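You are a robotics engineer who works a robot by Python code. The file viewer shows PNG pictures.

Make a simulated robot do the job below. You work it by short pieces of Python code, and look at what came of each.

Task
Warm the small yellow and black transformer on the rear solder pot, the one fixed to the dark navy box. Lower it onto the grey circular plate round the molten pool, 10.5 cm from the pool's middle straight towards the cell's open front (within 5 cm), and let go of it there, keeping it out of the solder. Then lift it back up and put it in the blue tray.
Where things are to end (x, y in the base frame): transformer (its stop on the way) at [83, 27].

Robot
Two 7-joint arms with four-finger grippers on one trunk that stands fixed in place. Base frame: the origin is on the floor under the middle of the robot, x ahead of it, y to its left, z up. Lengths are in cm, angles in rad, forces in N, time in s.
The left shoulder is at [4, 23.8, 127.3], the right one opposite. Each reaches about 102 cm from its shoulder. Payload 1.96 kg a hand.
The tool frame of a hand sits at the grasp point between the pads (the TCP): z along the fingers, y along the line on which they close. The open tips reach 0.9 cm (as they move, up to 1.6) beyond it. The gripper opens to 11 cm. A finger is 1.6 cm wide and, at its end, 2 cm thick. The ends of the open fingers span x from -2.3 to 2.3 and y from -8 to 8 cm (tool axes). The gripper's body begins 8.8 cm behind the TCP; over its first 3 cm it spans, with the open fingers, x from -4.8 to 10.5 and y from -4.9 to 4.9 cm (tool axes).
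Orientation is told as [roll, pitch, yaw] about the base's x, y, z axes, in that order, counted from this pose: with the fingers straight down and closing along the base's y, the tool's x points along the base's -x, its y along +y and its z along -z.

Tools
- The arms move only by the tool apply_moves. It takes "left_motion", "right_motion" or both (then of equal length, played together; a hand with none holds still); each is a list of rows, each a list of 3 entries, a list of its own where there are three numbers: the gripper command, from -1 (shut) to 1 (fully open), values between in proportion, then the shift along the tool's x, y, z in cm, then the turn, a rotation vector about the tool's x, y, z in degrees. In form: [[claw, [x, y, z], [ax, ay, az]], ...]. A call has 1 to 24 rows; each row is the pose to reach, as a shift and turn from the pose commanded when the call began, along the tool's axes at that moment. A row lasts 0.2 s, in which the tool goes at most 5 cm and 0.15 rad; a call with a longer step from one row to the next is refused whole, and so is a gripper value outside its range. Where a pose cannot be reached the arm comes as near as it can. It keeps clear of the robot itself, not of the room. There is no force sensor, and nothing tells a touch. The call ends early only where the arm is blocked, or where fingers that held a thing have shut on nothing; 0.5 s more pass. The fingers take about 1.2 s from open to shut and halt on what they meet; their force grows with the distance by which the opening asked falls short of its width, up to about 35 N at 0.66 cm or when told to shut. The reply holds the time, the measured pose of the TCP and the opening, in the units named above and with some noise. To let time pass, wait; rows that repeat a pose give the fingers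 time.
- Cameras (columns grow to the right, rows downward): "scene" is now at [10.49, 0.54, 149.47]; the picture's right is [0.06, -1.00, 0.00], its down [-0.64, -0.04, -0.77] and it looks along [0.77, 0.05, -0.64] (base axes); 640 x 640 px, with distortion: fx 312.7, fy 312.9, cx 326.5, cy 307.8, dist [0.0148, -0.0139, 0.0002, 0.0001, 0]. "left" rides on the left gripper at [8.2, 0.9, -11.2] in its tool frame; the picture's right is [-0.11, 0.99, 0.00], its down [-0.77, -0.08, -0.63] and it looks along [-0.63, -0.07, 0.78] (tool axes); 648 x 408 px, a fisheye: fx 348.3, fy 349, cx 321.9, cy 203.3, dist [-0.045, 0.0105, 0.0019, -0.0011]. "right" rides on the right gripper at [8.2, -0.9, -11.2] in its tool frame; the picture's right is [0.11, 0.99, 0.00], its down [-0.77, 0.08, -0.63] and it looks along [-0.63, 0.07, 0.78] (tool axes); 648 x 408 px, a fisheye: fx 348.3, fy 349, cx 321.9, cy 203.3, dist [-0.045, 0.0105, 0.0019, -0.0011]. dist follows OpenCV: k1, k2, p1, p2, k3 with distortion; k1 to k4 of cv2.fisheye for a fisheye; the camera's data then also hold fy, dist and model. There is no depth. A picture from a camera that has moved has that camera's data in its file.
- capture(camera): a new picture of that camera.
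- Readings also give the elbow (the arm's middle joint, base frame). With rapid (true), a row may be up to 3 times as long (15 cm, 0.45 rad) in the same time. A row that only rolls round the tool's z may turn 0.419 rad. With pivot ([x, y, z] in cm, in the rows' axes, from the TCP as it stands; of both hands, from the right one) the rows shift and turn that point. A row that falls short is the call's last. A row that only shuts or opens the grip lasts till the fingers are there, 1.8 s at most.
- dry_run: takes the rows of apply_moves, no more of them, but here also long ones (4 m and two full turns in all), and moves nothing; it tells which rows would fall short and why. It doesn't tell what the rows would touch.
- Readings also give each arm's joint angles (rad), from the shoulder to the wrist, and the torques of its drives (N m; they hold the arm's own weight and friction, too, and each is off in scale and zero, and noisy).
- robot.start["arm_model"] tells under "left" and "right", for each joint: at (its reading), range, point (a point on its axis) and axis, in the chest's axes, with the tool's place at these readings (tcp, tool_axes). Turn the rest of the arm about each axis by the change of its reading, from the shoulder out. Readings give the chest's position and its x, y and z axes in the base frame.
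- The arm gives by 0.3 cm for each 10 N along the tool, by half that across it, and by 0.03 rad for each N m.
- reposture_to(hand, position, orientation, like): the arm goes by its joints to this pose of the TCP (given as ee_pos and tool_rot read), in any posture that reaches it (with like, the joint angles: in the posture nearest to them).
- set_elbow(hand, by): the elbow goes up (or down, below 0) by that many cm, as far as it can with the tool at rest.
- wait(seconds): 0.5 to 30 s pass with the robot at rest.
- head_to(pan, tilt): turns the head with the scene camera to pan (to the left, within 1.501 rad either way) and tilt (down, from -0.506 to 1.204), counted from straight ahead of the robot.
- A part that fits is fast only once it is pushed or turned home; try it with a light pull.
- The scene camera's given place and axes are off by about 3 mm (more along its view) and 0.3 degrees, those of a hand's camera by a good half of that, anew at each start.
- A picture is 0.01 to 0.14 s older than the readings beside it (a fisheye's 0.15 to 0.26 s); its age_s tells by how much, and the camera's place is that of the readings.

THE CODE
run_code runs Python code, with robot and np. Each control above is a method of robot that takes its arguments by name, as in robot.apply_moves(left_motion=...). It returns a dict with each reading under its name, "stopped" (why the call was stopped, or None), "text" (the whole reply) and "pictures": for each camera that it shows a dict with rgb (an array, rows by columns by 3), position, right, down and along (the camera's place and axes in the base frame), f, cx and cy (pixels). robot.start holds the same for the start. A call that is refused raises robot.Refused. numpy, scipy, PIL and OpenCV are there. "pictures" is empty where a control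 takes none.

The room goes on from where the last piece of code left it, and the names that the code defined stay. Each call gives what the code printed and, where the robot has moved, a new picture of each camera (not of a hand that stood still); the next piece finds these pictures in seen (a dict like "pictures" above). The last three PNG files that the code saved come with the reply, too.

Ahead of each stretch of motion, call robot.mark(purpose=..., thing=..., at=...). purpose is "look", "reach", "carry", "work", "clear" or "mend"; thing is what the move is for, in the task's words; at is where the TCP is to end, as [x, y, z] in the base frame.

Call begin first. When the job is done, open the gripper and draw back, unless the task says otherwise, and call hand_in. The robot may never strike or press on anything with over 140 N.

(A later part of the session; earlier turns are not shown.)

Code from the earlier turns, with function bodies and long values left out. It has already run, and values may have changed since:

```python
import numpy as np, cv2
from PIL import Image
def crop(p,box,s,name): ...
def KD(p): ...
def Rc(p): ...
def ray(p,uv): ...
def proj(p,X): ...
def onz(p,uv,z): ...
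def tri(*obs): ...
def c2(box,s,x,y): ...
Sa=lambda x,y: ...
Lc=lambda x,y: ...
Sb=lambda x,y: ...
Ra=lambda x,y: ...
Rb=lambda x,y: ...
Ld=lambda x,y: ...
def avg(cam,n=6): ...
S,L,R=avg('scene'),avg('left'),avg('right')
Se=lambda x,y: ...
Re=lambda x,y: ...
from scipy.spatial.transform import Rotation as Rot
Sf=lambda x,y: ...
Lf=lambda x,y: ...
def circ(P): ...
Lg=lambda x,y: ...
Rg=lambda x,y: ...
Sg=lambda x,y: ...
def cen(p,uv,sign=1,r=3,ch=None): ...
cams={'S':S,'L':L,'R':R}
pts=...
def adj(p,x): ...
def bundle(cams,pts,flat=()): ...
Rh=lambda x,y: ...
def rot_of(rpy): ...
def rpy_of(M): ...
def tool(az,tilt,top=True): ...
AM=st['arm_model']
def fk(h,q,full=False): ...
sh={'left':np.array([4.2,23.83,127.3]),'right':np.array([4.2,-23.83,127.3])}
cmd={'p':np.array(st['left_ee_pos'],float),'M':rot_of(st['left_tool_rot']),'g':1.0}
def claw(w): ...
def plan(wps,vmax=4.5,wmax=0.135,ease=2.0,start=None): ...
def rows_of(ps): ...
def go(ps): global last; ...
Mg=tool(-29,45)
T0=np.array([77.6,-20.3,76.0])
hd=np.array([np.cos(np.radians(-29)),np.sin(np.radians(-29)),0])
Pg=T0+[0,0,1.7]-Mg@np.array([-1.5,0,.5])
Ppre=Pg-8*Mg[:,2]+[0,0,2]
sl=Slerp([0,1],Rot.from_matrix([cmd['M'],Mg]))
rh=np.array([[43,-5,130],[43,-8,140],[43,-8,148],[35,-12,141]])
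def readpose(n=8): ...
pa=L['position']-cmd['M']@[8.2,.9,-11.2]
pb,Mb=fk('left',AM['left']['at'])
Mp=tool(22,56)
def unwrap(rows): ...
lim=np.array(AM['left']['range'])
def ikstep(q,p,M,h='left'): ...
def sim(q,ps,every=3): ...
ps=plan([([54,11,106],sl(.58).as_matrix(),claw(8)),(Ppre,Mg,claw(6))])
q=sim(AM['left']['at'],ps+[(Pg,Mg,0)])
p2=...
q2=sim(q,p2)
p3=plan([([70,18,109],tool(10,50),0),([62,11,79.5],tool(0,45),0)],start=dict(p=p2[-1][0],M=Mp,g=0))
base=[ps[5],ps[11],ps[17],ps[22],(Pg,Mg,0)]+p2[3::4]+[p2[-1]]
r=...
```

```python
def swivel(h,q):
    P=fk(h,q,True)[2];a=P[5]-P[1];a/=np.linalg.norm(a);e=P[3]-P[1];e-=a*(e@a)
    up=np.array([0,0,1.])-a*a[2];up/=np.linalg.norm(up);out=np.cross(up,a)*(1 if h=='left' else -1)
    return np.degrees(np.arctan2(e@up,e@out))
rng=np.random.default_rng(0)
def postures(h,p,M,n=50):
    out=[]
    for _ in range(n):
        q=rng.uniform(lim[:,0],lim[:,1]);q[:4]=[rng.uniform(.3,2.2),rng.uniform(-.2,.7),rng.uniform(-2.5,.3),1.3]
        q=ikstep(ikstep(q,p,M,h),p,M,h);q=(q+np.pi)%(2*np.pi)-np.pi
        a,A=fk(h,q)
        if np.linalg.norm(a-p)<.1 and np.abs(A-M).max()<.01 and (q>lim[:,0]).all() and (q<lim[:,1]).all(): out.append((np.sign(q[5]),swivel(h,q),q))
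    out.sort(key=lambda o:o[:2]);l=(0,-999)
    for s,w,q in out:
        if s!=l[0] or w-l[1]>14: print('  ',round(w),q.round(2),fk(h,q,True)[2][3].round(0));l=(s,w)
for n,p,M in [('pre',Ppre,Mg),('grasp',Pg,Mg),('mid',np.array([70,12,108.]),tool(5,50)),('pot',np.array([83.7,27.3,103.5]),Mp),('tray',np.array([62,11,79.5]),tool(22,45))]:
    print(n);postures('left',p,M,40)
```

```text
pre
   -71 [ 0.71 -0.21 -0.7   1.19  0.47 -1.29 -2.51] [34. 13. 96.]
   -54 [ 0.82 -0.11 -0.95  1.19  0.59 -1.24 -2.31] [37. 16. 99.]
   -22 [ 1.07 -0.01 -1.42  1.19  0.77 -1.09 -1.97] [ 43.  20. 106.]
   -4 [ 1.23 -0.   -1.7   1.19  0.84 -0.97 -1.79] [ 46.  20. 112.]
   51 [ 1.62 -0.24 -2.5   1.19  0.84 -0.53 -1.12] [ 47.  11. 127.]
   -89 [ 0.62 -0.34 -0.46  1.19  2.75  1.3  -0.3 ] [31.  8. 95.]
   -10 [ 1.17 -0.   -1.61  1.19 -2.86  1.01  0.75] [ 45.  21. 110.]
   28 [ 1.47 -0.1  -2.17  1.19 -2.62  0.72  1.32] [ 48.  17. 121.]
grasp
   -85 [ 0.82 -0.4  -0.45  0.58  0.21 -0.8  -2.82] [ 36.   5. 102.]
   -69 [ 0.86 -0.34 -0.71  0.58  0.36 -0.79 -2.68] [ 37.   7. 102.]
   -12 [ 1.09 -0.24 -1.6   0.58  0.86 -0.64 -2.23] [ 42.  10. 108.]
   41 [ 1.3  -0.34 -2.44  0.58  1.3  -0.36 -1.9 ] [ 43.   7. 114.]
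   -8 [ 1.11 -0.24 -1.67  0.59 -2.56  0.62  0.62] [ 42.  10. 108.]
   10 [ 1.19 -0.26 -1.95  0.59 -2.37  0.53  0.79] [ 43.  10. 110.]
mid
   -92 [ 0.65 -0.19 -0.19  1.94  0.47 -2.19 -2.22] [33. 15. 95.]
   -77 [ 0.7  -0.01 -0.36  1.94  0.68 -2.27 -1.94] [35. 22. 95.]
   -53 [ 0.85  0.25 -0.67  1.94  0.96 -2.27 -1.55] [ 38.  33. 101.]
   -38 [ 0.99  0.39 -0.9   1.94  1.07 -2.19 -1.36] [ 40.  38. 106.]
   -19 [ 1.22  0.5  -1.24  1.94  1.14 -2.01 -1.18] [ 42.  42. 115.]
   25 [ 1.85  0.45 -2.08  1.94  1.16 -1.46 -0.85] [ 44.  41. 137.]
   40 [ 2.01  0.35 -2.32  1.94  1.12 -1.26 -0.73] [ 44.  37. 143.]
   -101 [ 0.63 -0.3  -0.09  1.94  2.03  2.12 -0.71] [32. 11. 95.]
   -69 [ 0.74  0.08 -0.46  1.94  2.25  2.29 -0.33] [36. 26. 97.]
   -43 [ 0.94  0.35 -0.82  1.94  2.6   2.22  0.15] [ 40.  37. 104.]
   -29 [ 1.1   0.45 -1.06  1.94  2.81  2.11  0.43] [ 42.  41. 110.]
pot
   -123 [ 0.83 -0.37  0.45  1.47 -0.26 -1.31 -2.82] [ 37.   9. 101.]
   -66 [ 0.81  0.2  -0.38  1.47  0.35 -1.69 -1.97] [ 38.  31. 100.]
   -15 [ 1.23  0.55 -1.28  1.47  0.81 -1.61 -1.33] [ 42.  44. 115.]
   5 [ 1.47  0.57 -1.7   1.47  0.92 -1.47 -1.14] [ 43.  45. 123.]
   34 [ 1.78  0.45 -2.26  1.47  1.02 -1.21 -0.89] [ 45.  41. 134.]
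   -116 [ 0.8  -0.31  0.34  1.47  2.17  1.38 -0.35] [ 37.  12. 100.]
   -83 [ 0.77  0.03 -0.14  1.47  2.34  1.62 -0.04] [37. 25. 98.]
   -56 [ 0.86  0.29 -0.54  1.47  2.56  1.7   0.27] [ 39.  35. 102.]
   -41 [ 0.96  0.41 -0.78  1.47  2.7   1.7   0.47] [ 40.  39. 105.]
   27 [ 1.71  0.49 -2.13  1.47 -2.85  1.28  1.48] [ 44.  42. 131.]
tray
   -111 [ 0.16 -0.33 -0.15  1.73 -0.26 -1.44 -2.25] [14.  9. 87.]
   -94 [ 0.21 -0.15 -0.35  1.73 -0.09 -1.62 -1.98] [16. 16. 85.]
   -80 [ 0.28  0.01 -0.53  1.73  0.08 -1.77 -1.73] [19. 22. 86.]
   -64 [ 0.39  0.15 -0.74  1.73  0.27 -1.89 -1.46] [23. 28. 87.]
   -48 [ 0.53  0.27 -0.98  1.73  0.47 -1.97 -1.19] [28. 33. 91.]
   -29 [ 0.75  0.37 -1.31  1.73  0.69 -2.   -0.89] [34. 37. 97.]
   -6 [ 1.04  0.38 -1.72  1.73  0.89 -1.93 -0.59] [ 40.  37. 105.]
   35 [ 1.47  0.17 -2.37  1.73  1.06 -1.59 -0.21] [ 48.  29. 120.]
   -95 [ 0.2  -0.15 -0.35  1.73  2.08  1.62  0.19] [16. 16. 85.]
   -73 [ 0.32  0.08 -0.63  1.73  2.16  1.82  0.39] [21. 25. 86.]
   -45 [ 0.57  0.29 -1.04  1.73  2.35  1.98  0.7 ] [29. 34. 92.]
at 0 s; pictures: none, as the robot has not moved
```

```python
q0=np.array(AM['left']['at'])
def jpath(qt):
    for u in np.linspace(0,1,11):
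        q=q0+(qt-q0)*u;p,M,P=fk('left',q,True)
        key=[p+M@np.array(k) for k in [(0,8,0),(0,-8,0),(10.5,1,-11),(0,0,-22.8),(0,0,-12)]]
        a=fk('left',q0)[0];b=fk('left',qt)[0];d=(b-a)/np.linalg.norm(b-a)
        print(round(u,1),p.round(0),'z',M[:,2].round(2),'tips',key[0].round(0),key[1].round(0),'cam',key[2].round(0),'rh',min(np.linalg.norm(k-r) for k in key for r in rh).round(0),'dev',np.linalg.norm(np.cross(p-a,d)).round(0))
for like in [[1.07,-0.01,-1.42,1.19,0.77,-1.09,-1.97],[0.82,-0.11,-0.95,1.19,0.59,-1.24,-2.31]]:
    Pp2=Pg-12*Mg[:,2]+[0,0,2]
    qt=ikstep(like,Pp2,Mg);print(qt);jpath(qt)
for n,p,M in [('grasp',Pg,tool(-29,42)),('mid',np.array([70,12,108.]),tool(10,48)),('pot',np.array([83.7,27.3,103.5]),tool(30,53)),('tray',np.array([62,11,79.5]),tool(0,42))]:
    print(n);postures('right',p,M,30)
```

```text
[ 1.074  0.058 -1.404  1.366  0.804 -1.23  -1.889]
0.0 [ 34.  15. 137.] z [-0. -0. -1.] tips [ 33.  23. 137.] [ 34.   7. 137.] cam [ 23.  15. 148.] rh 17.0 dev 0.0
0.1 [ 35.   8. 136.] z [-0.19 -0.23 -0.95] tips [ 35.  15. 134.] [ 34.  -0. 138.] cam [ 26.  12. 148.] rh 12.0 dev 6.0
0.2 [ 35.  -0. 136.] z [-0.38 -0.47 -0.8 ] tips [ 35.   7. 132.] [ 35.  -7. 140.] cam [ 30.   8. 147.] rh 5.0 dev 12.0
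0.3 [ 37.  -7. 138.] z [-0.49 -0.69 -0.53] tips [ 36.  -2. 132.] [ 38. -13. 143.] cam [ 33.   4. 147.] rh 4.0 dev 19.0
0.4 [ 42. -14. 140.] z [-0.46 -0.86 -0.21] tips [ 38. -10. 133.] [ 45. -17. 146.] cam [ 38.  -1. 147.] rh 7.0 dev 25.0
0.5 [ 49. -18. 140.] z [-0.26 -0.96  0.06] tips [ 44. -17. 135.] [ 55. -19. 146.] cam [ 44.  -5. 146.] rh 4.0 dev 30.0
0.6 [ 59. -21. 137.] z [ 0.05 -0.98  0.19] tips [ 52. -22. 133.] [ 65. -20. 141.] cam [ 52.  -9. 143.] rh 9.0 dev 32.0
0.7 [ 67. -22. 129.] z [ 0.38 -0.92  0.14] tips [ 60. -25. 127.] [ 74. -19. 131.] cam [ 59. -12. 138.] rh 17.0 dev 30.0
0.8 [ 73. -21. 117.] z [ 0.62 -0.78 -0.08] tips [ 67. -26. 117.] [ 80. -16. 118.] cam [ 66. -15. 129.] rh 19.0 dev 24.0
0.9 [ 75. -19. 103.] z [ 0.71 -0.58 -0.4 ] tips [ 70. -26. 104.] [ 80. -13. 103.] cam [ 70. -16. 117.] rh 23.0 dev 13.0
1.0 [ 71. -17.  90.] z [ 0.62 -0.34 -0.71] tips [ 67. -24.  90.] [ 75. -10.  90.] cam [ 70. -17. 105.] rh 28.0 dev 0.0
[ 0.784 -0.068 -0.922  1.366  0.636 -1.403 -2.248]
0.0 [ 34.  15. 137.] z [-0. -0. -1.] tips [ 33.  23. 137.] [ 34.   7. 137.] cam [ 23.  15. 148.] rh 17.0 dev 0.0
0.1 [ 35.   7. 136.] z [-0.17 -0.27 -0.95] tips [ 36.  14. 134.] [ 34.  -1. 138.] cam [ 26.  12. 148.] rh 11.0 dev 7.0
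0.2 [ 35.  -2. 137.] z [-0.37 -0.54 -0.76] tips [ 36.   4. 132.] [ 34.  -8. 142.] cam [ 30.   8. 147.] rh 4.0 dev 14.0
0.3 [ 37.  -9. 141.] z [-0.49 -0.76 -0.44] tips [ 37.  -5. 134.] [ 37. -13. 147.] cam [ 33.   4. 147.] rh 7.0 dev 22.0
0.4 [ 41. -14. 145.] z [-0.45 -0.89 -0.05] tips [ 39. -13. 137.] [ 44. -16. 152.] cam [ 37.  -0. 148.] rh 6.0 dev 29.0
0.5 [ 50. -18. 147.] z [-0.23 -0.93  0.29] tips [ 45. -19. 140.] [ 54. -17. 153.] cam [ 43.  -4. 148.] rh 4.0 dev 33.0
0.6 [ 60. -19. 144.] z [ 0.14 -0.88  0.45] tips [ 55. -22. 139.] [ 66. -16. 149.] cam [ 51.  -7. 146.] rh 8.0 dev 36.0
0.7 [ 70. -19. 136.] z [ 0.51 -0.78  0.37] tips [ 65. -24. 133.] [ 76. -14. 138.] cam [ 59. -10. 140.] rh 16.0 dev 34.0
0.8 [ 77. -18. 122.] z [ 0.77 -0.64  0.07] tips [ 72. -24. 121.] [ 82. -12. 123.] cam [ 66. -12. 131.] rh 19.0 dev 27.0
0.9 [ 77. -17. 105.] z [ 0.81 -0.49 -0.33] tips [ 73. -24. 105.] [ 81. -11. 105.] cam [ 70. -15. 119.] rh 23.0 dev 15.0
1.0 [ 71. -17.  90.] z [ 0.62 -0.34 -0.71] tips [ 67. -24.  90.] [ 75. -10.  90.] cam [ 70. -17. 105.] rh 28.0 dev 0.0
grasp
   -81 [ 0.6  -0.02 -0.28  1.19  0.05 -1.47 -1.9 ] [ 32. -22.  93.]
   -66 [ 0.65  0.1  -0.51  1.19  0.23 -1.54 -1.71] [ 33. -27.  94.]
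   -49 [ 0.74  0.22 -0.79  1.19  0.43 -1.57 -1.51] [ 35. -31.  97.]
   -21 [ 0.95  0.34 -1.28  1.19  0.71 -1.52 -1.21] [ 40. -36. 103.]
   1 [ 1.15  0.36 -1.67  1.19  0.89 -1.41 -1.02] [ 43. -36. 109.]
   31 [ 1.4   0.26 -2.21  1.19  1.09 -1.17 -0.81] [ 47. -33. 118.]
   51 [ 1.52  0.14 -2.54  1.19  1.19 -0.98 -0.69] [ 48. -28. 122.]
   -122 [ 0.61 -0.37  0.36  1.19  2.06  1.17  0.08] [31. -9. 95.]
   -87 [ 0.58 -0.07 -0.18  1.19  2.29  1.44  0.33] [ 31. -20.  92.]
   -48 [ 0.74  0.22 -0.79  1.19  2.65  1.57  0.71] [ 35. -31.  97.]
   41 [ 1.46  0.21 -2.37  1.19 -2.59  1.08  1.81] [ 47. -31. 120.]
mid
   -72 [ 0.83 -0.24 -0.64  1.63  0.62 -2.09 -1.91] [ 37. -11. 101.]
   -55 [ 0.96 -0.1  -0.85  1.63  0.82 -2.08 -1.68] [ 41. -17. 104.]
   -34 [ 1.15  0.02 -1.12  1.63  1.   -1.98 -1.45] [ 45. -22. 110.]
   25 [ 1.79  0.04 -1.96  1.63  1.24 -1.34 -1.05] [ 48. -23. 136.]
   47 [ 2.   -0.08 -2.26  1.63  1.25 -1.04 -0.93] [ 45. -18. 144.]
   -60 [ 0.92 -0.14 -0.79  1.63  2.49  2.09 -0.02] [ 40. -15. 103.]
   8 [ 1.61  0.09 -1.72  1.63 -2.85  1.56  1.08] [ 49. -25. 128.]
   25 [ 1.79  0.04 -1.97  1.63 -2.65  1.34  1.34] [ 48. -23. 136.]
pot
   -52 [ 1.2  -0.38 -0.85  0.61  0.63 -0.96 -2.52] [ 42.  -5. 115.]
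   -34 [ 1.28 -0.34 -1.12  0.61  0.81 -0.91 -2.4 ] [ 44.  -6. 117.]
   1 [ 1.44 -0.31 -1.67  0.61  1.18 -0.73 -2.23] [ 45.  -7. 122.]
   8 [ 1.48 -0.32 -1.77  0.61 -2.25  0.69  0.58] [ 45.  -7. 123.]
   27 [ 1.56 -0.35 -2.06  0.61 -1.98  0.57  0.69] [ 45.  -6. 125.]
tray
   -99 [ 0.28 -0.35 -0.52  1.47 -0.1  -1.5  -2.15] [18. -7. 89.]
   -38 [ 0.78  0.03 -1.34  1.47  0.59 -1.75 -1.27] [ 36. -22.  96.]
   -6 [ 1.11  0.03 -1.8   1.47  0.86 -1.64 -0.91] [ 44. -22. 107.]
   8 [ 1.24 -0.02 -2.    1.47  0.94 -1.54 -0.78] [ 46. -20. 112.]
   -99 [ 0.28 -0.35 -0.52  1.47  2.18  1.5   0.12] [18. -7. 89.]
   -40 [ 0.76  0.02 -1.31  1.47  2.63  1.76  0.77] [ 35. -22.  96.]
   37 [ 1.48 -0.2  -2.39  1.47 -2.79  1.27  1.9 ] [ 47. -13. 121.]
at 0 s; pictures: none, as the robot has not moved
```

```python
Ppre=Pg-2.5*hd+[0,0,8];Mpre=tool(-29,40)
ps=plan([([55,11,107],tool(-88,14),claw(8)),(Ppre,Mpre,claw(6))],vmax=4.7,wmax=.143)
print(len(ps))
for p,M,g in ps[::2]:
    key=[p+M@np.array(k) for k in [(0,7,0),(0,-7,0),(10.5,1,-11),(0,0,-22.8),(0,0,-12)]]
    print(p.round(1),key[3].round(1),key[2].round(1),min(np.linalg.norm(k-r) for k in key for r in rh).round(1))
q=sim(q0,ps+[(Pg,Mg,0)])
print(robot.dry_run(left_motion=rows_of(ps))['text'])
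p2=plan([([73,-14,90],tool(-15,38),0),([70,10,108],tool(20,42),0),([83.7,27.3,108],tool(35,55),0),([83.7,27.3,103.5],tool(35,56),0)],start=dict(p=Pg,M=Mg,g=0))
p3=plan([([70,18,109],tool(35,40),0),([62,11,79.5],tool(35,45),0)],start=dict(p=p2[-1][0],M=p2[-1][1],g=0))
print(robot.dry_run(left_motion=unwrap(rows_of(ps[3::4]+[ps[-1],(Pg,Mg,0)]+p2[2::3]+[p2[-1]]+p3[2::3]+[p3[-1]])))['text'])
```

```text
22
[ 34.1  15.  136. ] [ 34.3  15.2 158.8] [ 23.7  14.7 147.1] 16.4
[ 37.6  14.8 130.3] [ 38.3  15.9 153.1] [ 27.9  12.2 141.8] 13.6
[ 41.4  14.3 124.5] [ 42.4  16.5 147.2] [ 33.1   9.6 136.4] 15.1
[ 45.4  13.6 119. ] [ 46.4  16.9 141.5] [ 39.    7.3 131.3] 13.0
[ 49.5  12.6 113.6] [ 50.1  17.  136. ] [ 45.4   5.3 126.4] 11.2
[ 53.6  11.4 108.6] [ 53.7  16.7 130.8] [ 52.1   3.8 121.7] 15.2
[ 58.4   8.9 103.3] [ 56.2  15.8 124.9] [ 58.3   2.2 117. ] 21.4
[63.3  3.1 98.2] [ 58.   11.1 118.9] [ 63.9  -2.1 112.5] 24.6
[67.7 -3.9 94.1] [ 59.6   4.4 113.8] [ 68.5  -7.8 108.8] 25.1
[ 71.8 -11.4  90.5] [ 61.3  -3.4 109.1] [ 72.5 -14.  105.5] 27.8
[ 75.4 -18.3  87.6] [ 62.9 -11.  105.2] [ 75.9 -19.8 102.7] 32.4
[ 34.  15. 136.] [ 2.15  0.65 -1.27  2.14 -1.62  2.27 -2.16] [ 35.  48. 148.]
[ 40.  15. 127.] [ 1.94  0.69 -1.33  2.17 -1.74  2.12 -1.75] [ 38.  49. 141.]
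[ 45.  14. 119.] [ 1.74  0.7  -1.37  2.12 -1.89  1.99 -1.37] [ 39.  50. 134.]
[ 52.  12. 111.] [ 1.56  0.68 -1.38  2.01 -2.03  1.86 -1.02] [ 41.  49. 127.]
[ 58.   9. 103.] [ 1.36  0.61 -1.34  1.87 -2.21  1.69 -0.65] [ 42.  47. 120.]
[66. -0. 96.] [ 1.18  0.41 -1.29  1.68 -2.5   1.49 -0.24] [ 43.  38. 112.]
[ 72. -11.  91.] [ 1.07  0.12 -1.25  1.35 -2.78  1.34  0.08] [ 44.  26. 107.]
[ 76. -19.  87.] [ 1.03 -0.13 -1.19  0.96 -2.94  1.15  0.27] [ 42.  15. 106.]
[ 78. -21.  79.] [ 0.95 -0.27 -1.11  0.59 -2.93  0.75  0.29] [ 39.   9. 104.]
every row is in reach
every row is in reach
at 0 s; pictures: scene
```

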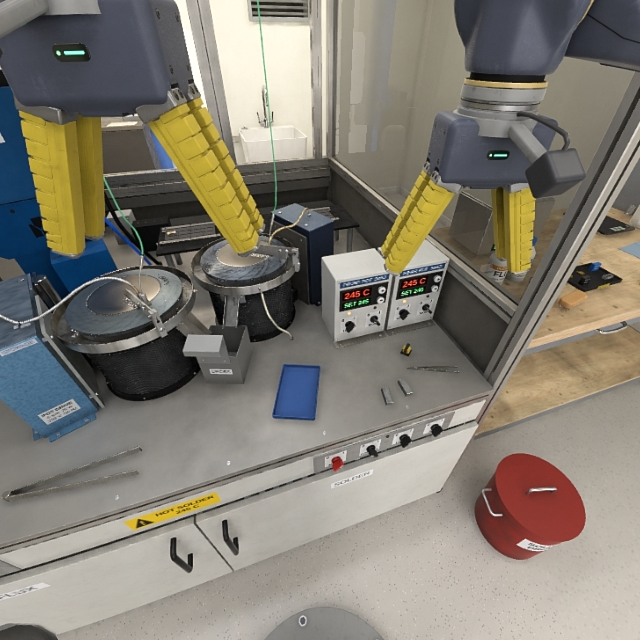

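```python
ps=plan([([53,11.5,106],tool(-88,14),claw(8)),(Ppre,Mpre,claw(6))],vmax=4.7,wmax=.143)
print(len(ps));d=robot.dry_run(left_motion=rows_of(ps))['text'];print(d)
if 'every row' in d:
    robot.mark(purpose='reach',thing='transformer',at=Pg.round(1).tolist())
    go(ps)
    L1=avg('left',4);S1=avg('scene',4);R1=avg('right',4)
    u=proj(L1,T0+[0,0,1.5]);print(u)
    b1=(int(u[0])-50,int(u[1])-50,int(u[0])+50,int(u[1])+50);crop(L1,b1,10,'a.png');print(b1)
    crop(S1,(180,220,310,320),8,'b.png')
```

```text
22
every row is in reach
stopped None t 4.9 pos [75.91, -19.34, 87.05] err [-0.12  0.09 -0.06] rot err [0.09 0.35 0.07] w 6.09 
q [1.23, -0.105, -1.627, 0.955, -2.599, 0.963, 0.579] tau [33.08, -4.38, 10.58, 1.67, -0.57, -0.55, -0.01] elbow [45.15, 15.72, 112.69]
left [0. 0. 0.] [0. 0. 0.]
scene [0. 0. 0.] [0. 0. 0.]
right [0. 0. 0.] [0. 0. 0.]
[328.385 166.019]
(278, 116, 378, 216)
at 5 s; pictures: scene, left, a.png, b.png
```

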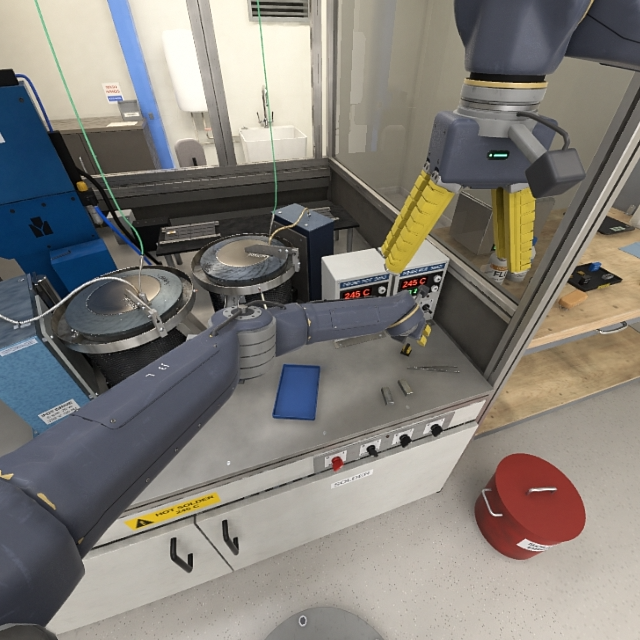

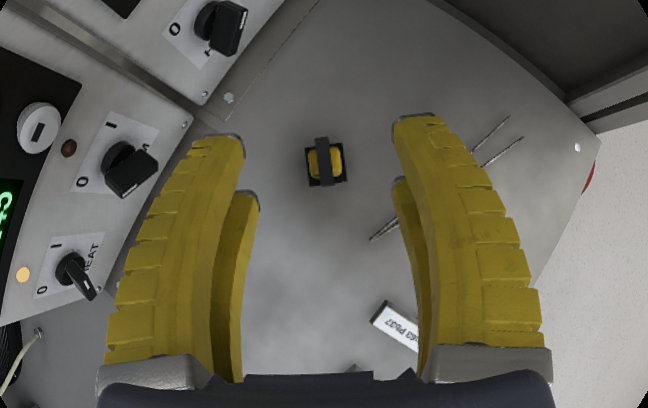

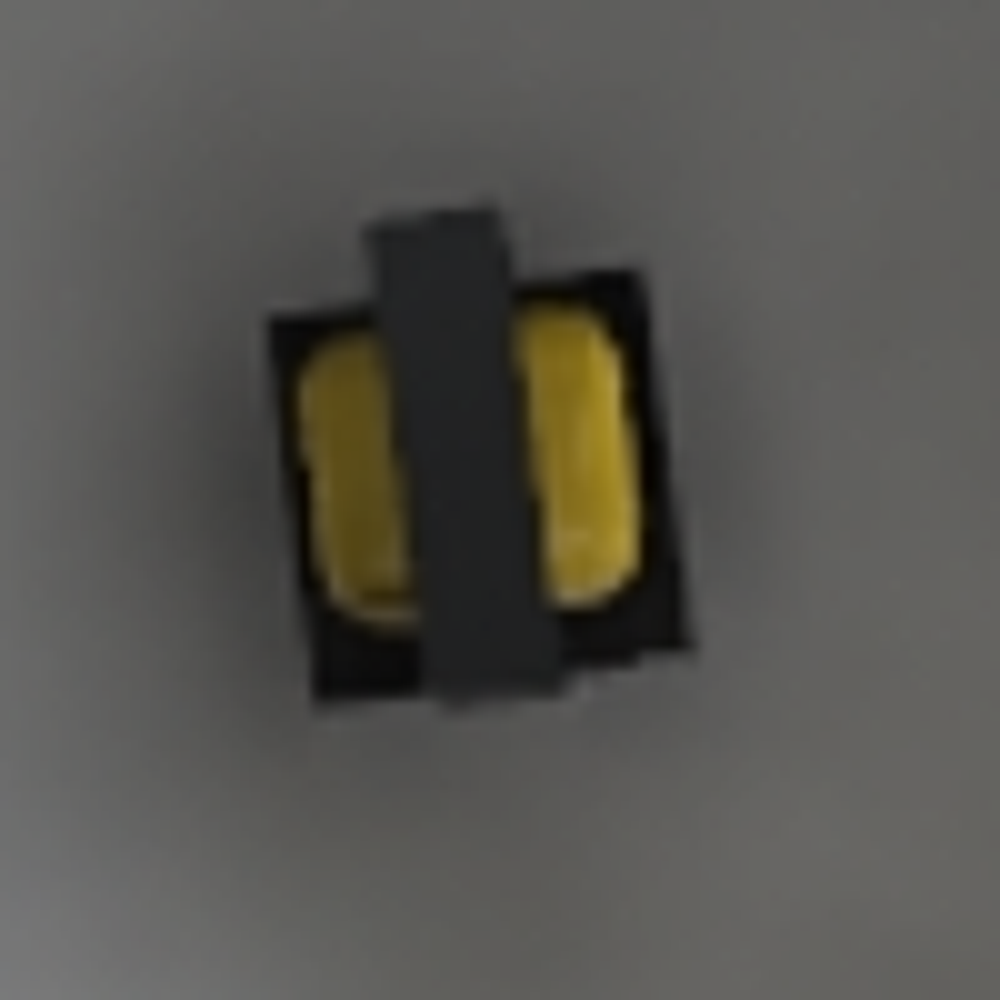

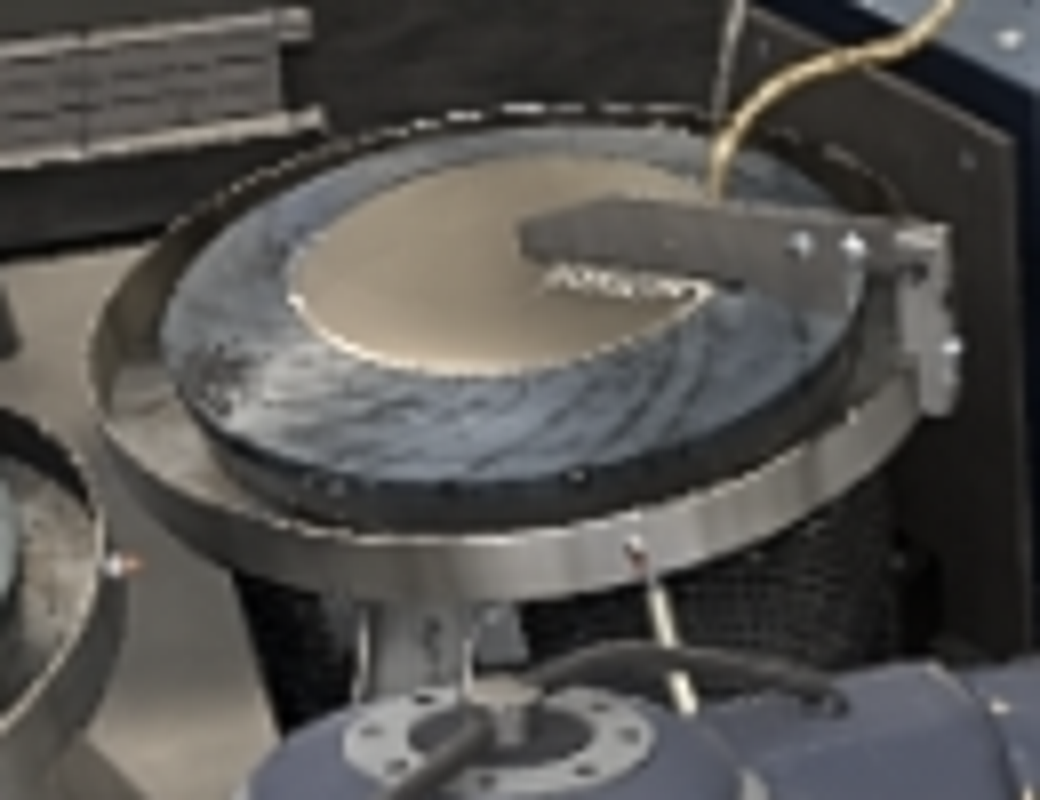

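```python
La=lambda x,y:c2(b1,10,x,y)
pts.pop('scr2',None)
pts['lamp1']['L1']=cen(L1,(24,274),1,10,lambda g:g[...,0]-g[...,2])
pts['dl1']['L1']=(68,148)
pts['cable']['L1']=(38,332)
pts['scr2']={'S':Se(463,512),'R':Re(360,99),'L1':(228.5,97.5)}
pts['tNR']={'S':Sb(389,290),'R':Rh(378,240),'L1':La(695,650)}
pts['tNL']={'S':Sb(322,262),'R':Rh(572,367),'L1':La(314,708)}
pts['tFR']={'S':Sb(417,245),'R':Rh(243,405),'L1':La(640,266)}
cams['L1']=L1
C3,X3=bundle(cams,pts,['blob1','blob2','blob3','blob4'])
Sh=lambda x,y:c2((391,335),25,x,y)
print('core far top',tri((C3['L1'],La(432,214)),(C3['R'],Rh(312,592)),(C3['S'],Sh(445,208))))
for z in [76.3,76.8]:
    a=onz(L1,[La(695,650),La(314,708),La(268,316),La(640,266)],z);print(z,a.mean(0),[np.linalg.norm(a[i]-a[i-1]).round(2) for i in range(4)],np.degrees(np.arctan2(*(a[2]-a[1]+a[3]-a[0])[[1,0]])))
a=onz(L1,[La(432,214),La(495,700),La(308,480),La(634,445)],78.3);print(a,np.linalg.norm(a[0]-a[1]),np.linalg.norm(a[2]-a[3]))
crop(L1,(170,90,470,260),4,'a.png');crop(S1,(380,300,460,380),10,'b.png');crop(R1,(200,120,330,250),7,'c.png')
# fingertips in the tool frame
TC=dict(L1,position=np.array([8.2,.9,-11.2]))
M0=rot_of([-0.0015,0,0.081])
for k in ['right','down','along']: TC[k]=M0.T@L[k]
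def onx(uv,x):
    d=ray(TC,uv);return TC['position']+d*(x-8.2)/d[0]
print(onx((241,139),2.3),onx((245,158),.7),onx((257,195),-.7),onx((260,210),-2.3),onx((394,121),2.3),onx((392,182),-.7),onx((391,198),-2.3))
```

```text
S [-0.079 -0.34  -0.281] [-0.119 -0.045 -0.008]
L [0.003 0.022 0.109] [ 0.276 -0.031  0.019]
R [0.104 0.049 0.032] [-0.001 -0.122 -0.092]
L1 [-0.067  0.004 -0.055] [-0.16   0.11   0.035]
blob1 [ 58.56 -18.23  75.85] [0.19 0.15 0.29] [np.float64(0.4), np.float64(0.2)]
blob2 [49.95  3.1  75.81] [0.16 0.15 0.28] [np.float64(0.4), np.float64(0.2), np.float64(0.2)]
blob3 [41.41 24.52 75.81] [0.15 0.2  0.29] [np.float64(0.2), np.float64(0.2), np.float64(0.2)]
blob4 [32.86 45.88 75.83] [0.16 0.28 0.29] [np.float64(0.1), np.float64(0.1), np.float64(0.2)]
lamp1 [81.49 -2.2  88.04] [0.17 0.14 0.18] [np.float64(0.6), np.float64(0.2), np.float64(0.1), np.float64(0.2)]
lamp2 [ 88.61 -19.4   87.84] [0.66 0.18 0.63] [np.float64(0.2), np.float64(0.1)]
dl1 [ 84.6 -10.   88.1] [0.19 0.14 0.19] [np.float64(0.1), np.float64(0.1), np.float64(0.1), np.float64(0.0)]
dl2 [ 91.52 -27.15  88.03] [0.7  0.24 0.63] [np.float64(0.0), np.float64(0.0)]
topLB [ 91.4    6.68 101.22] [0.3  0.14 0.23] [np.float64(0.1), np.float64(0.2), np.float64(0.2)]
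navy1 [ 99.31  11.06 105.32] [0.34 0.16 0.22] [np.float64(0.0), np.float64(0.1), np.float64(0.1)]
nscr1 [102.14  12.46 106.22] [0.37 0.17 0.23] [np.float64(0.3), np.float64(0.1), np.float64(0.1)]
nscr2 [110.88  22.27 106.36] [0.44 0.2  0.25] [np.float64(0.2), np.float64(0.1), np.float64(0.0)]
nscr3 [ 99.59  13.82 102.24] [0.35 0.17 0.24] [np.float64(0.3), np.float64(0.1), np.float64(0.5)]
cable [81.39 15.96 76.33] [0.2  0.18 0.25] [np.float64(0.1), np.float64(0.4), np.float64(0.4), np.float64(0.3)]
red [76.89 22.44 99.33] [0.46 0.18 0.41] [np.float64(0.1), np.float64(0.1)]
ss1 [ 90.17  18.79 103.73] [0.6  0.17 0.4 ] [np.float64(0.1), np.float64(0.0)]
ss2 [ 89.78  16.85 103.85] [0.64 0.17 0.43] [np.float64(0.2), np.float64(0.2)]
scr [ 84.53 -12.91  76.57] [0.33 0.15 0.38] [np.float64(0.1), np.float64(0.1), np.float64(0.1)]
fpot [56.26 51.92 76.73] [0.25 0.38 0.41] [np.float64(0.1), np.float64(0.1)]
fbolt [ 59.29  40.59 100.11] [0.21 0.27 0.25] [np.float64(0.1), np.float64(0.1)]
scr2 [ 86.48 -17.06  76.26] [0.24 0.14 0.32] [np.float64(0.1), np.float64(0.0), np.float64(0.0)]
tNR [ 76.02 -20.9   76.49] [0.17 0.14 0.25] [np.float64(0.0), np.float64(0.6), np.float64(0.1)]
tNL [ 77.16 -18.46  76.68] [0.17 0.14 0.25] [np.float64(0.1), np.float64(0.1), np.float64(0.0)]
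tFR [ 78.53 -22.13  76.37] [0.18 0.15 0.26] [np.float64(0.7), np.float64(0.0), np.float64(0.1)]
core far top (array([ 79.16, -20.94,  78.9 ]), [array([-0.2,  0.3]), array([-0.3, -0. ]), array([-0.1, -0. ])])
76.3 [ 78.   -20.24  76.3 ] [np.float64(2.79), np.float64(2.74), np.float64(2.86), np.float64(2.7)] -26.43884594339049
76.8 [ 77.934 -20.229  76.8  ] [np.float64(2.74), np.float64(2.69), np.float64(2.8), np.float64(2.65)] -26.438845943390564
[[ 79.409 -20.944  78.3  ]
 [ 76.491 -19.492  78.3  ]
 [ 78.386 -19.277  78.3  ]
 [ 77.373 -21.181  78.3  ]] 3.259298950183509 2.1564213666753833
[ 2.3   -2.891  0.467] [ 0.7   -3.34   1.724] [-0.7   -2.947  0.793] [-2.3   -3.297  1.7  ] [2.3   3.028 0.737] [-0.7    2.983  0.894] [-2.3    3.102  1.783]
at 5 s; pictures: a.png, b.png, c.png
```

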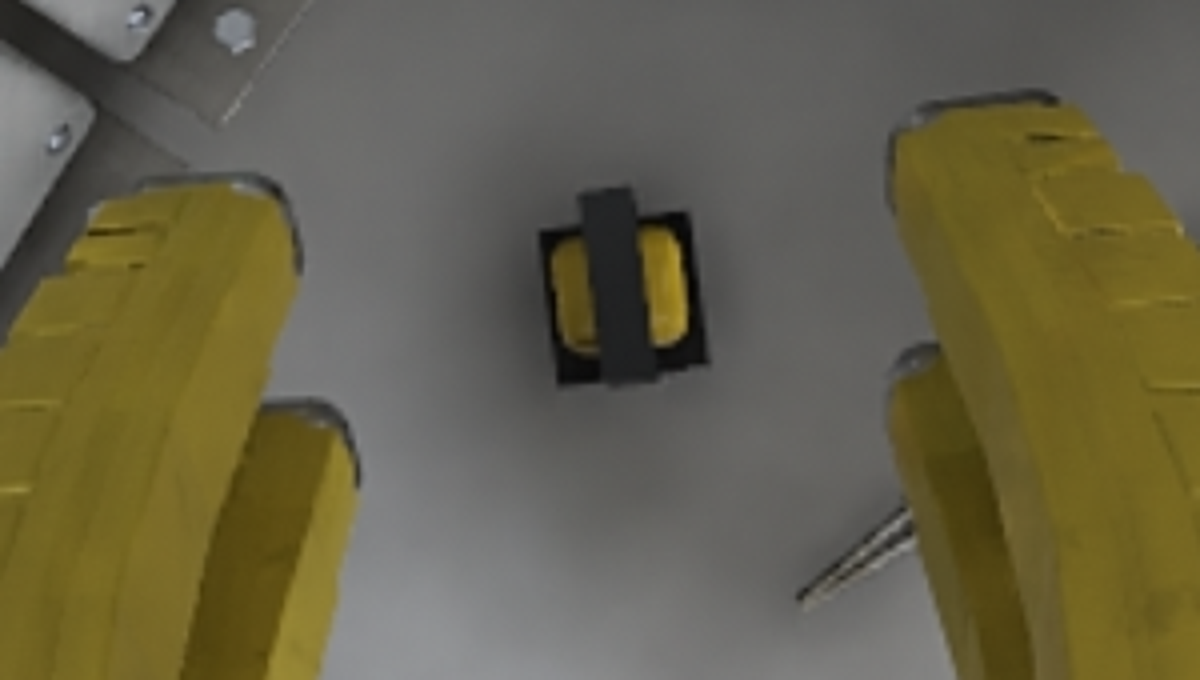

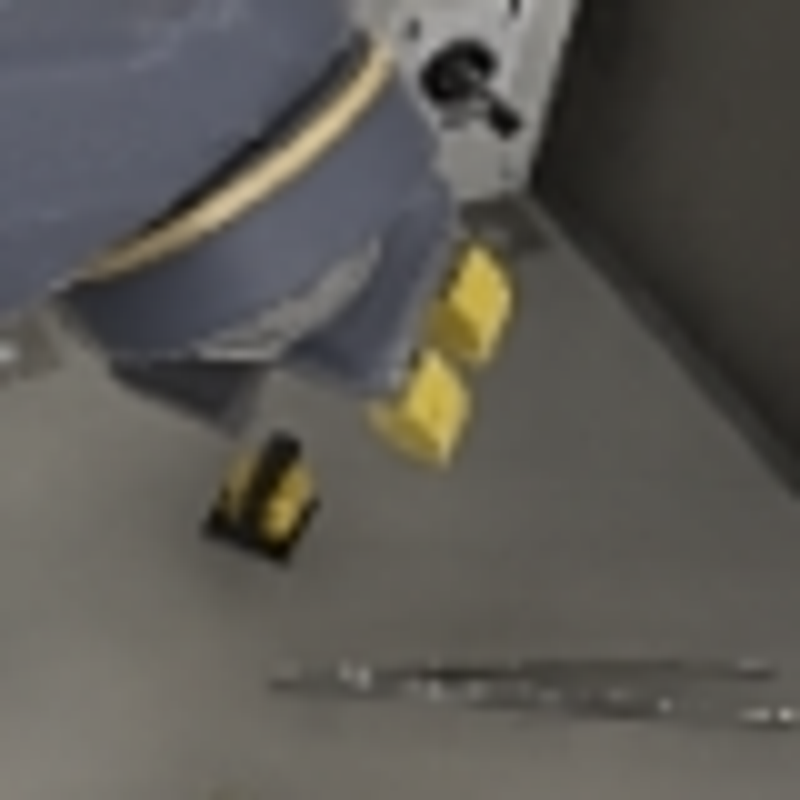

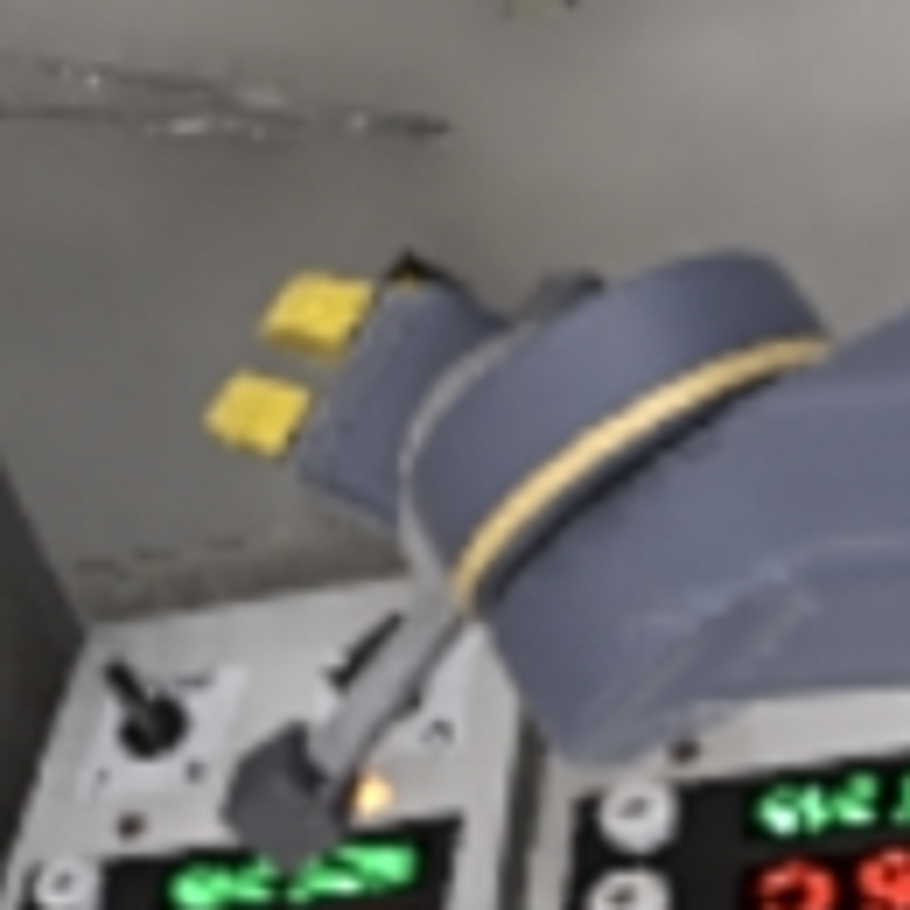

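```python
Mg=tool(-26.5,44);Tc=np.array([77.9,-20.25,77.7]);Pg=Tc-Mg@np.array([-1.5,0,.45]);print(Pg,np.linalg.norm(Pg-22.8*Mg[:,2]-sh['left']))
ps=plan([(Pg+[-.3,.15,3],tool(-27,43),claw(5)),(Pg,Mg,claw(4.4))],vmax=2.4)
d=robot.dry_run(left_motion=rows_of(ps))['text'];print(len(ps),d)
if 'every row' in d:
    robot.mark(purpose='reach',thing='transformer',at=Pg.round(1).tolist())
    go(ps)
    L2_=avg('left',4);crop(L2_,(240,100,420,260),6,'a.png')
```

```text
[ 78.586 -20.592  79.066] 77.68018564336178
6 every row is in reach
stopped None t 6.5 pos [78.42, -20.47, 79.08] err [-0.17  0.12  0.01] rot err [ 0.08  0.15 -0.  ] w 4.58 
q [1.087, -0.276, -1.576, 0.517, -2.611, 0.663, 0.565] tau [31.66, -8.76, 6.47, 2.63, -0.43, -0.64, 0.04] elbow [40.93, 8.63, 107.98]
left [0. 0. 0.] [0. 0. 0.]
at 7 s; pictures: scene, left, a.png
```

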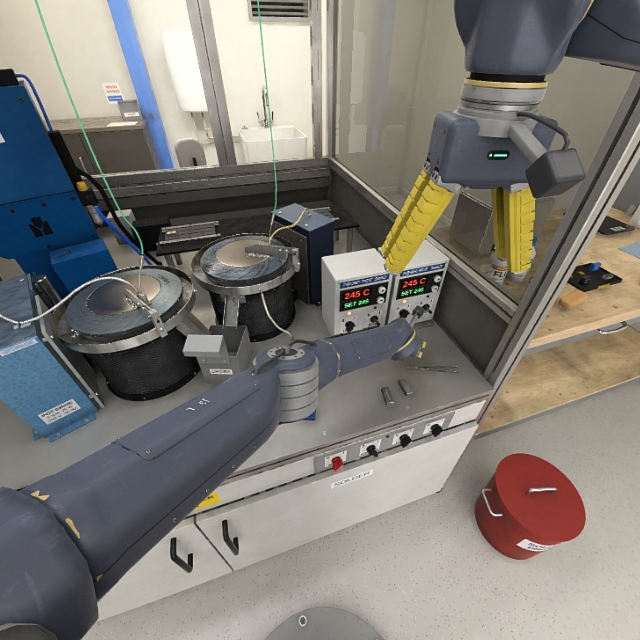

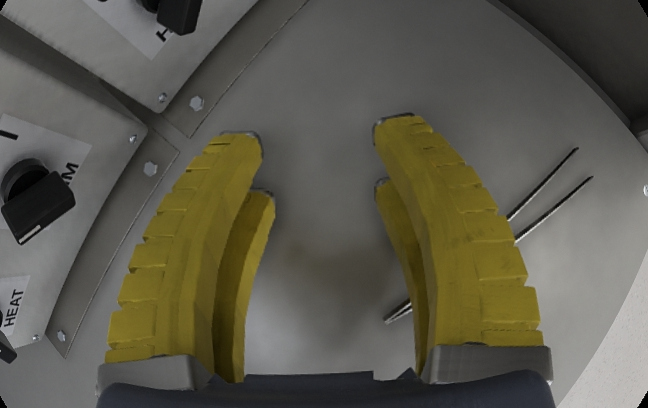

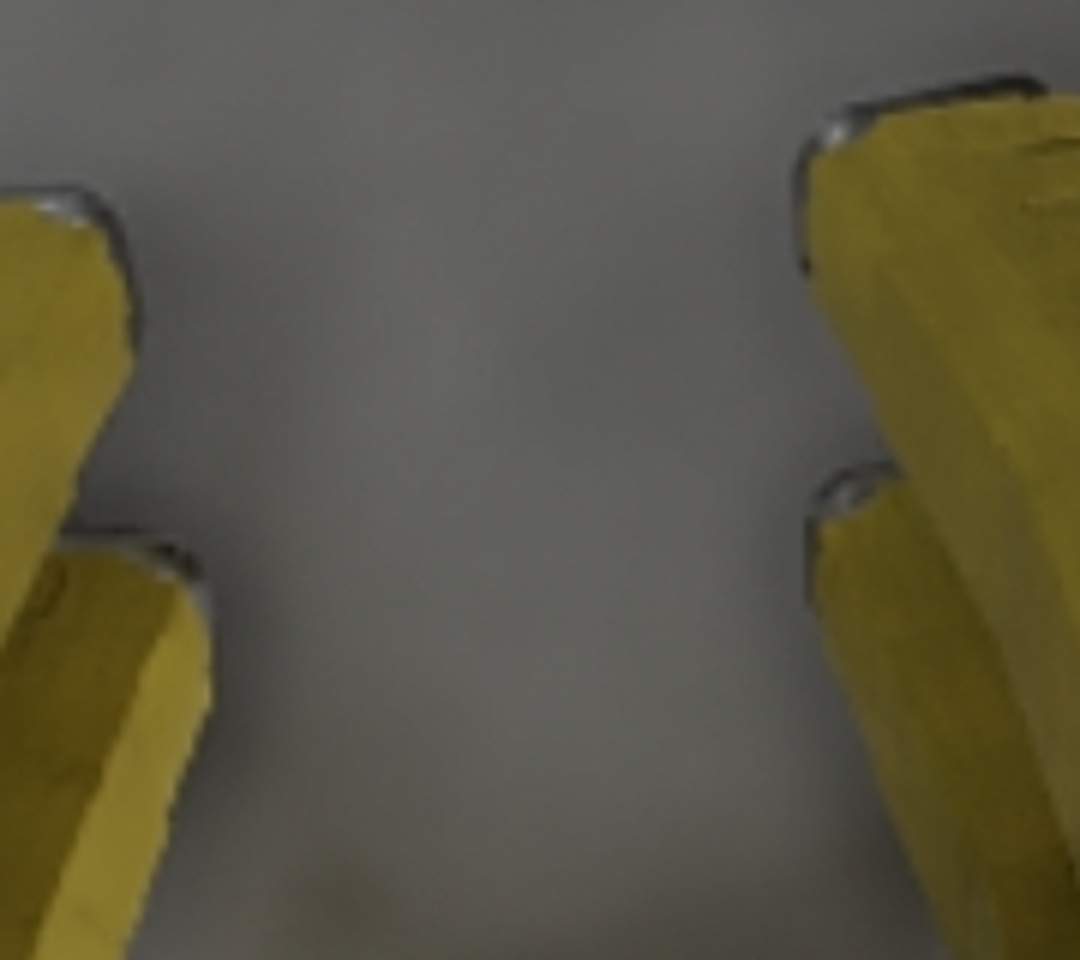

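```python
S3=avg('scene',4);R3=avg('right',4)
crop(S3,(0,200,520,640),2,'a.png');crop(R3,(0,0,648,408),2,'b.png');crop(L2_,(0,0,648,408),2,'c.png')
print(last['text'])
```

```text
scene [0. 0. 0.] [0. 0. 0.]
right [0. 0. 0.] [0. 0. 0.]
clock: 6.5
left_ee_pos: [78.42, -20.47, 79.08]
left_tool_rot: [0.0, 0.765, 2.679]
left_gripper_width: 4.58
left_joint angles: [1.087, -0.276, -1.576, 0.517, -2.611, 0.663, 0.565]
left_joint torques: [31.66, -8.76, 6.47, 2.63, -0.43, -0.64, 0.04]
left_elbow: [40.93, 8.63, 107.98]
right_ee_pos: [42.95, -12.35, 130.38]
right_tool_rot: [0.002, -0.001, 0.079]
right_gripper_width: 10.98
right_joint angles: [2.114, 0.595, -1.515, 2.023, -1.712, 2.08, -2.452]
right_joint torques: [23.58, -0.92, 9.09, -2.96, 0.33, 0.0, 0.13]
right_elbow: [36.72, -45.86, 147.18]
left joints allow a turn about the tool's z of: [4.014, -2.618]
chest position: [0.22, 0.02, 127.31]
chest axes: [[1.0, 0.0001, -0.0001], [-0.0001, 1.0, -0.0002], [0.0001, 0.0002, 1.0]]
head pan, tilt: [0.063, 0.696]
at 7 s; pictures: a.png, b.png, c.png
```

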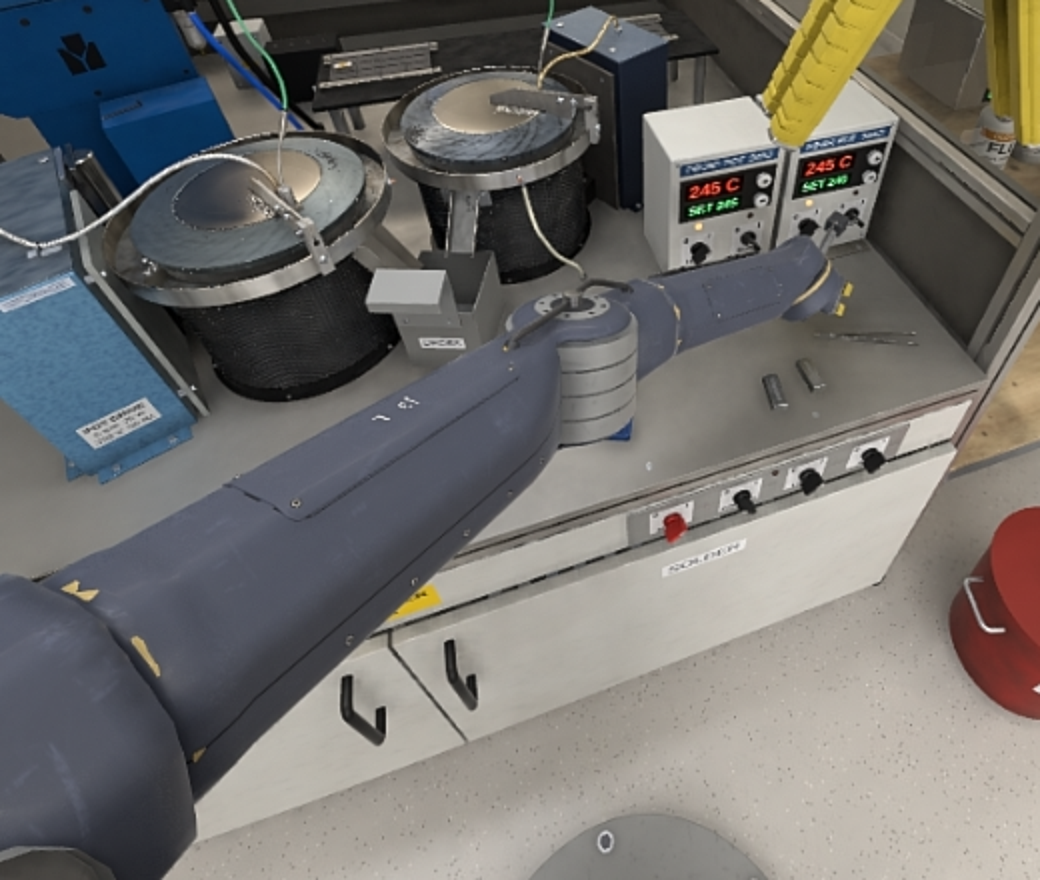

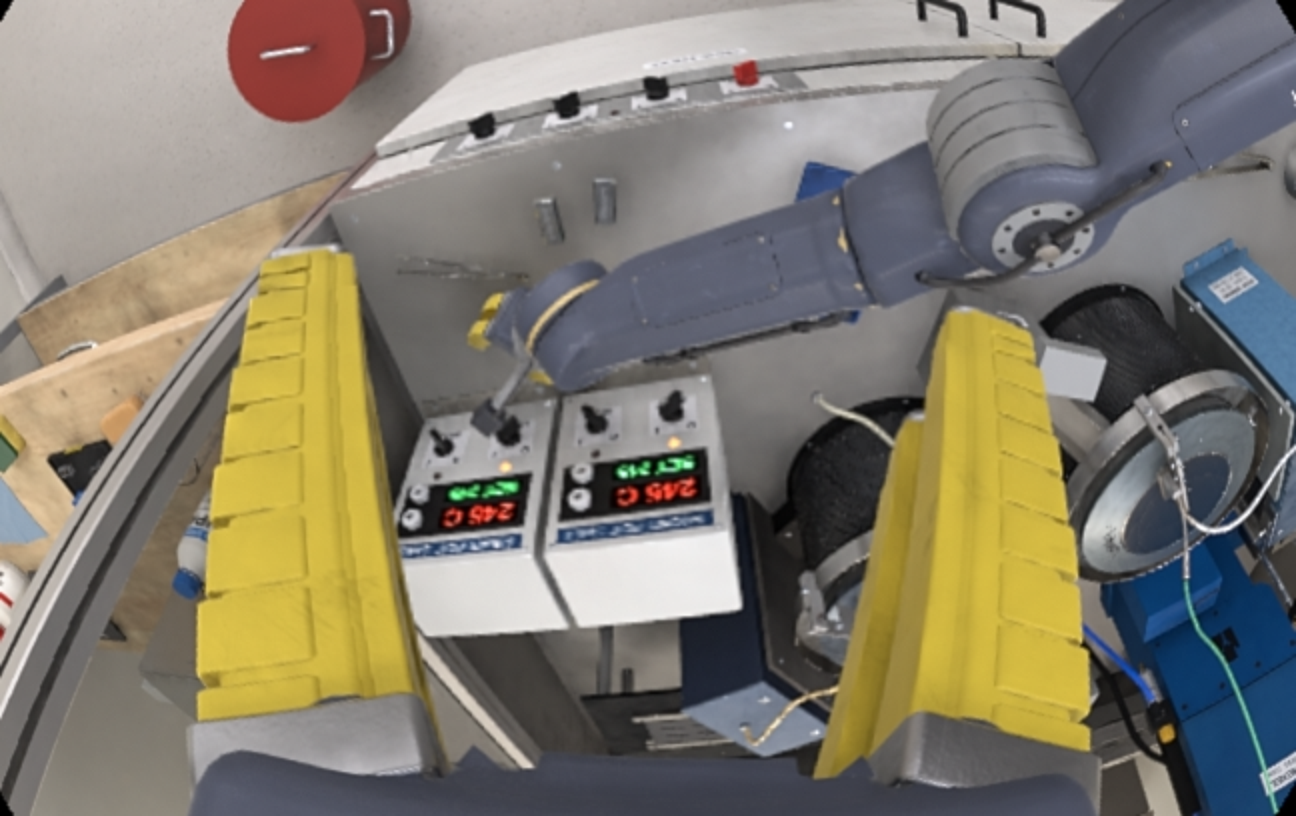

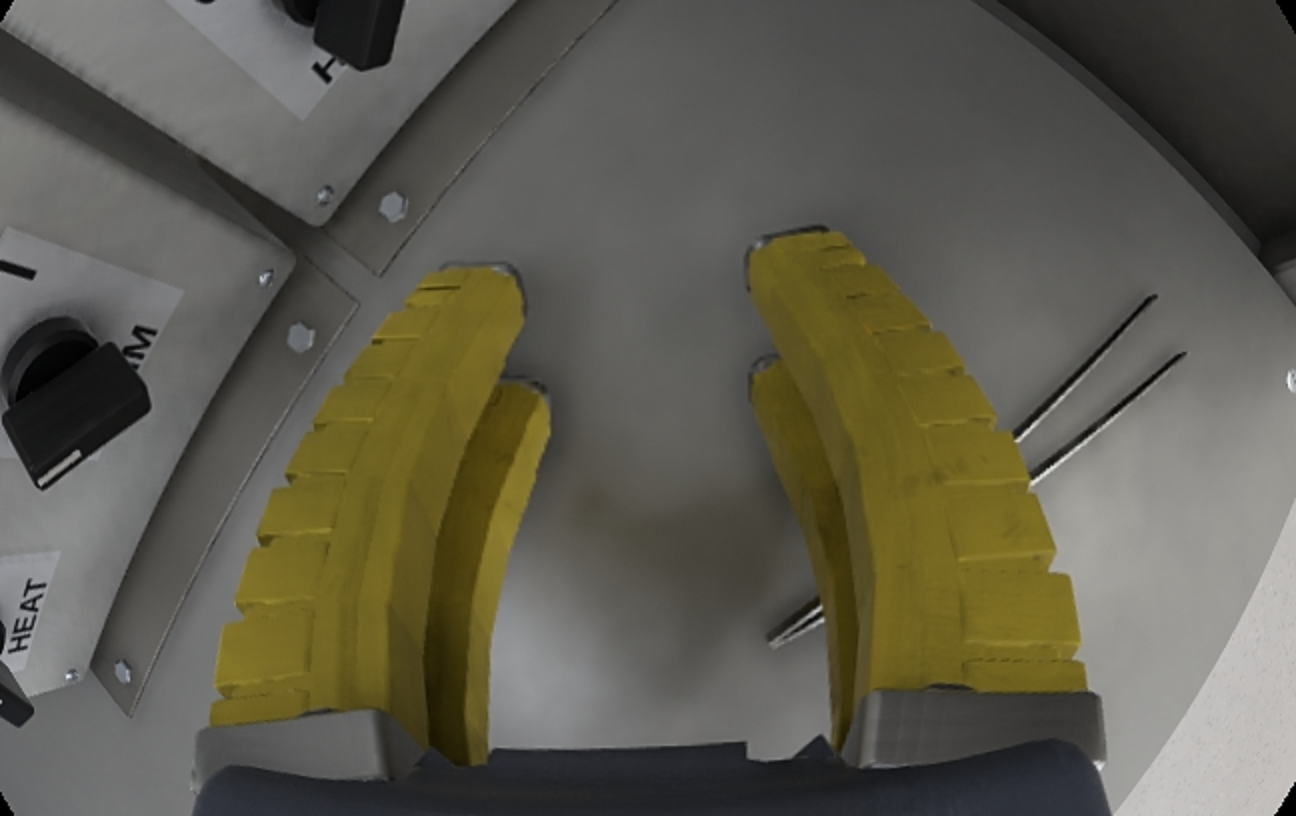

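```python
def top(p,z=77,x0=35,x1=100,y0=-45,y1=35,s=6):
    xs=np.arange(x1,x0,-1/s);ys=np.arange(y1,y0,-1/s);X,Y=np.meshgrid(xs,ys,indexing='ij')
    P=np.c_[X.ravel(),Y.ravel(),np.full(X.size,z)]
    u=proj(p,P).reshape(X.shape+(2,)).astype(np.float32)
    u[((P-p['position'])@p['along']).reshape(X.shape)<=0]=-9
    im=cv2.remap(p['rgb'],u[...,0],u[...,1],cv2.INTER_CUBIC)
    for x in range(int(np.ceil(x0/10)*10),int(x1),10):
        for y in range(int(np.ceil(y0/10)*10),int(y1),10):
            c=(int((y1-y)*s),int((x1-x)*s));cv2.circle(im,c,1,(255,0,0),-1);cv2.putText(im,f'{x},{y}',c,0,.33,(255,255,255),1)
    return im
Image.fromarray(np.vstack([np.hstack([top(S3),top(R3)]),np.hstack([top(L2_),top(S)])])).save('a.png')
d=np.abs(cv2.GaussianBlur(S3['rgb'].astype(float),(0,0),1)/S3['rgb'][500:,350:].mean()-cv2.GaussianBlur(S1['rgb'].astype(float),(0,0),1)/S1['rgb'][500:,350:].mean()).max(2)
Image.fromarray(np.clip(d*900,0,255).astype(np.uint8)).resize((960,960)).save('b.png')
```

```text
at 7 s; pictures: a.png, b.png
```

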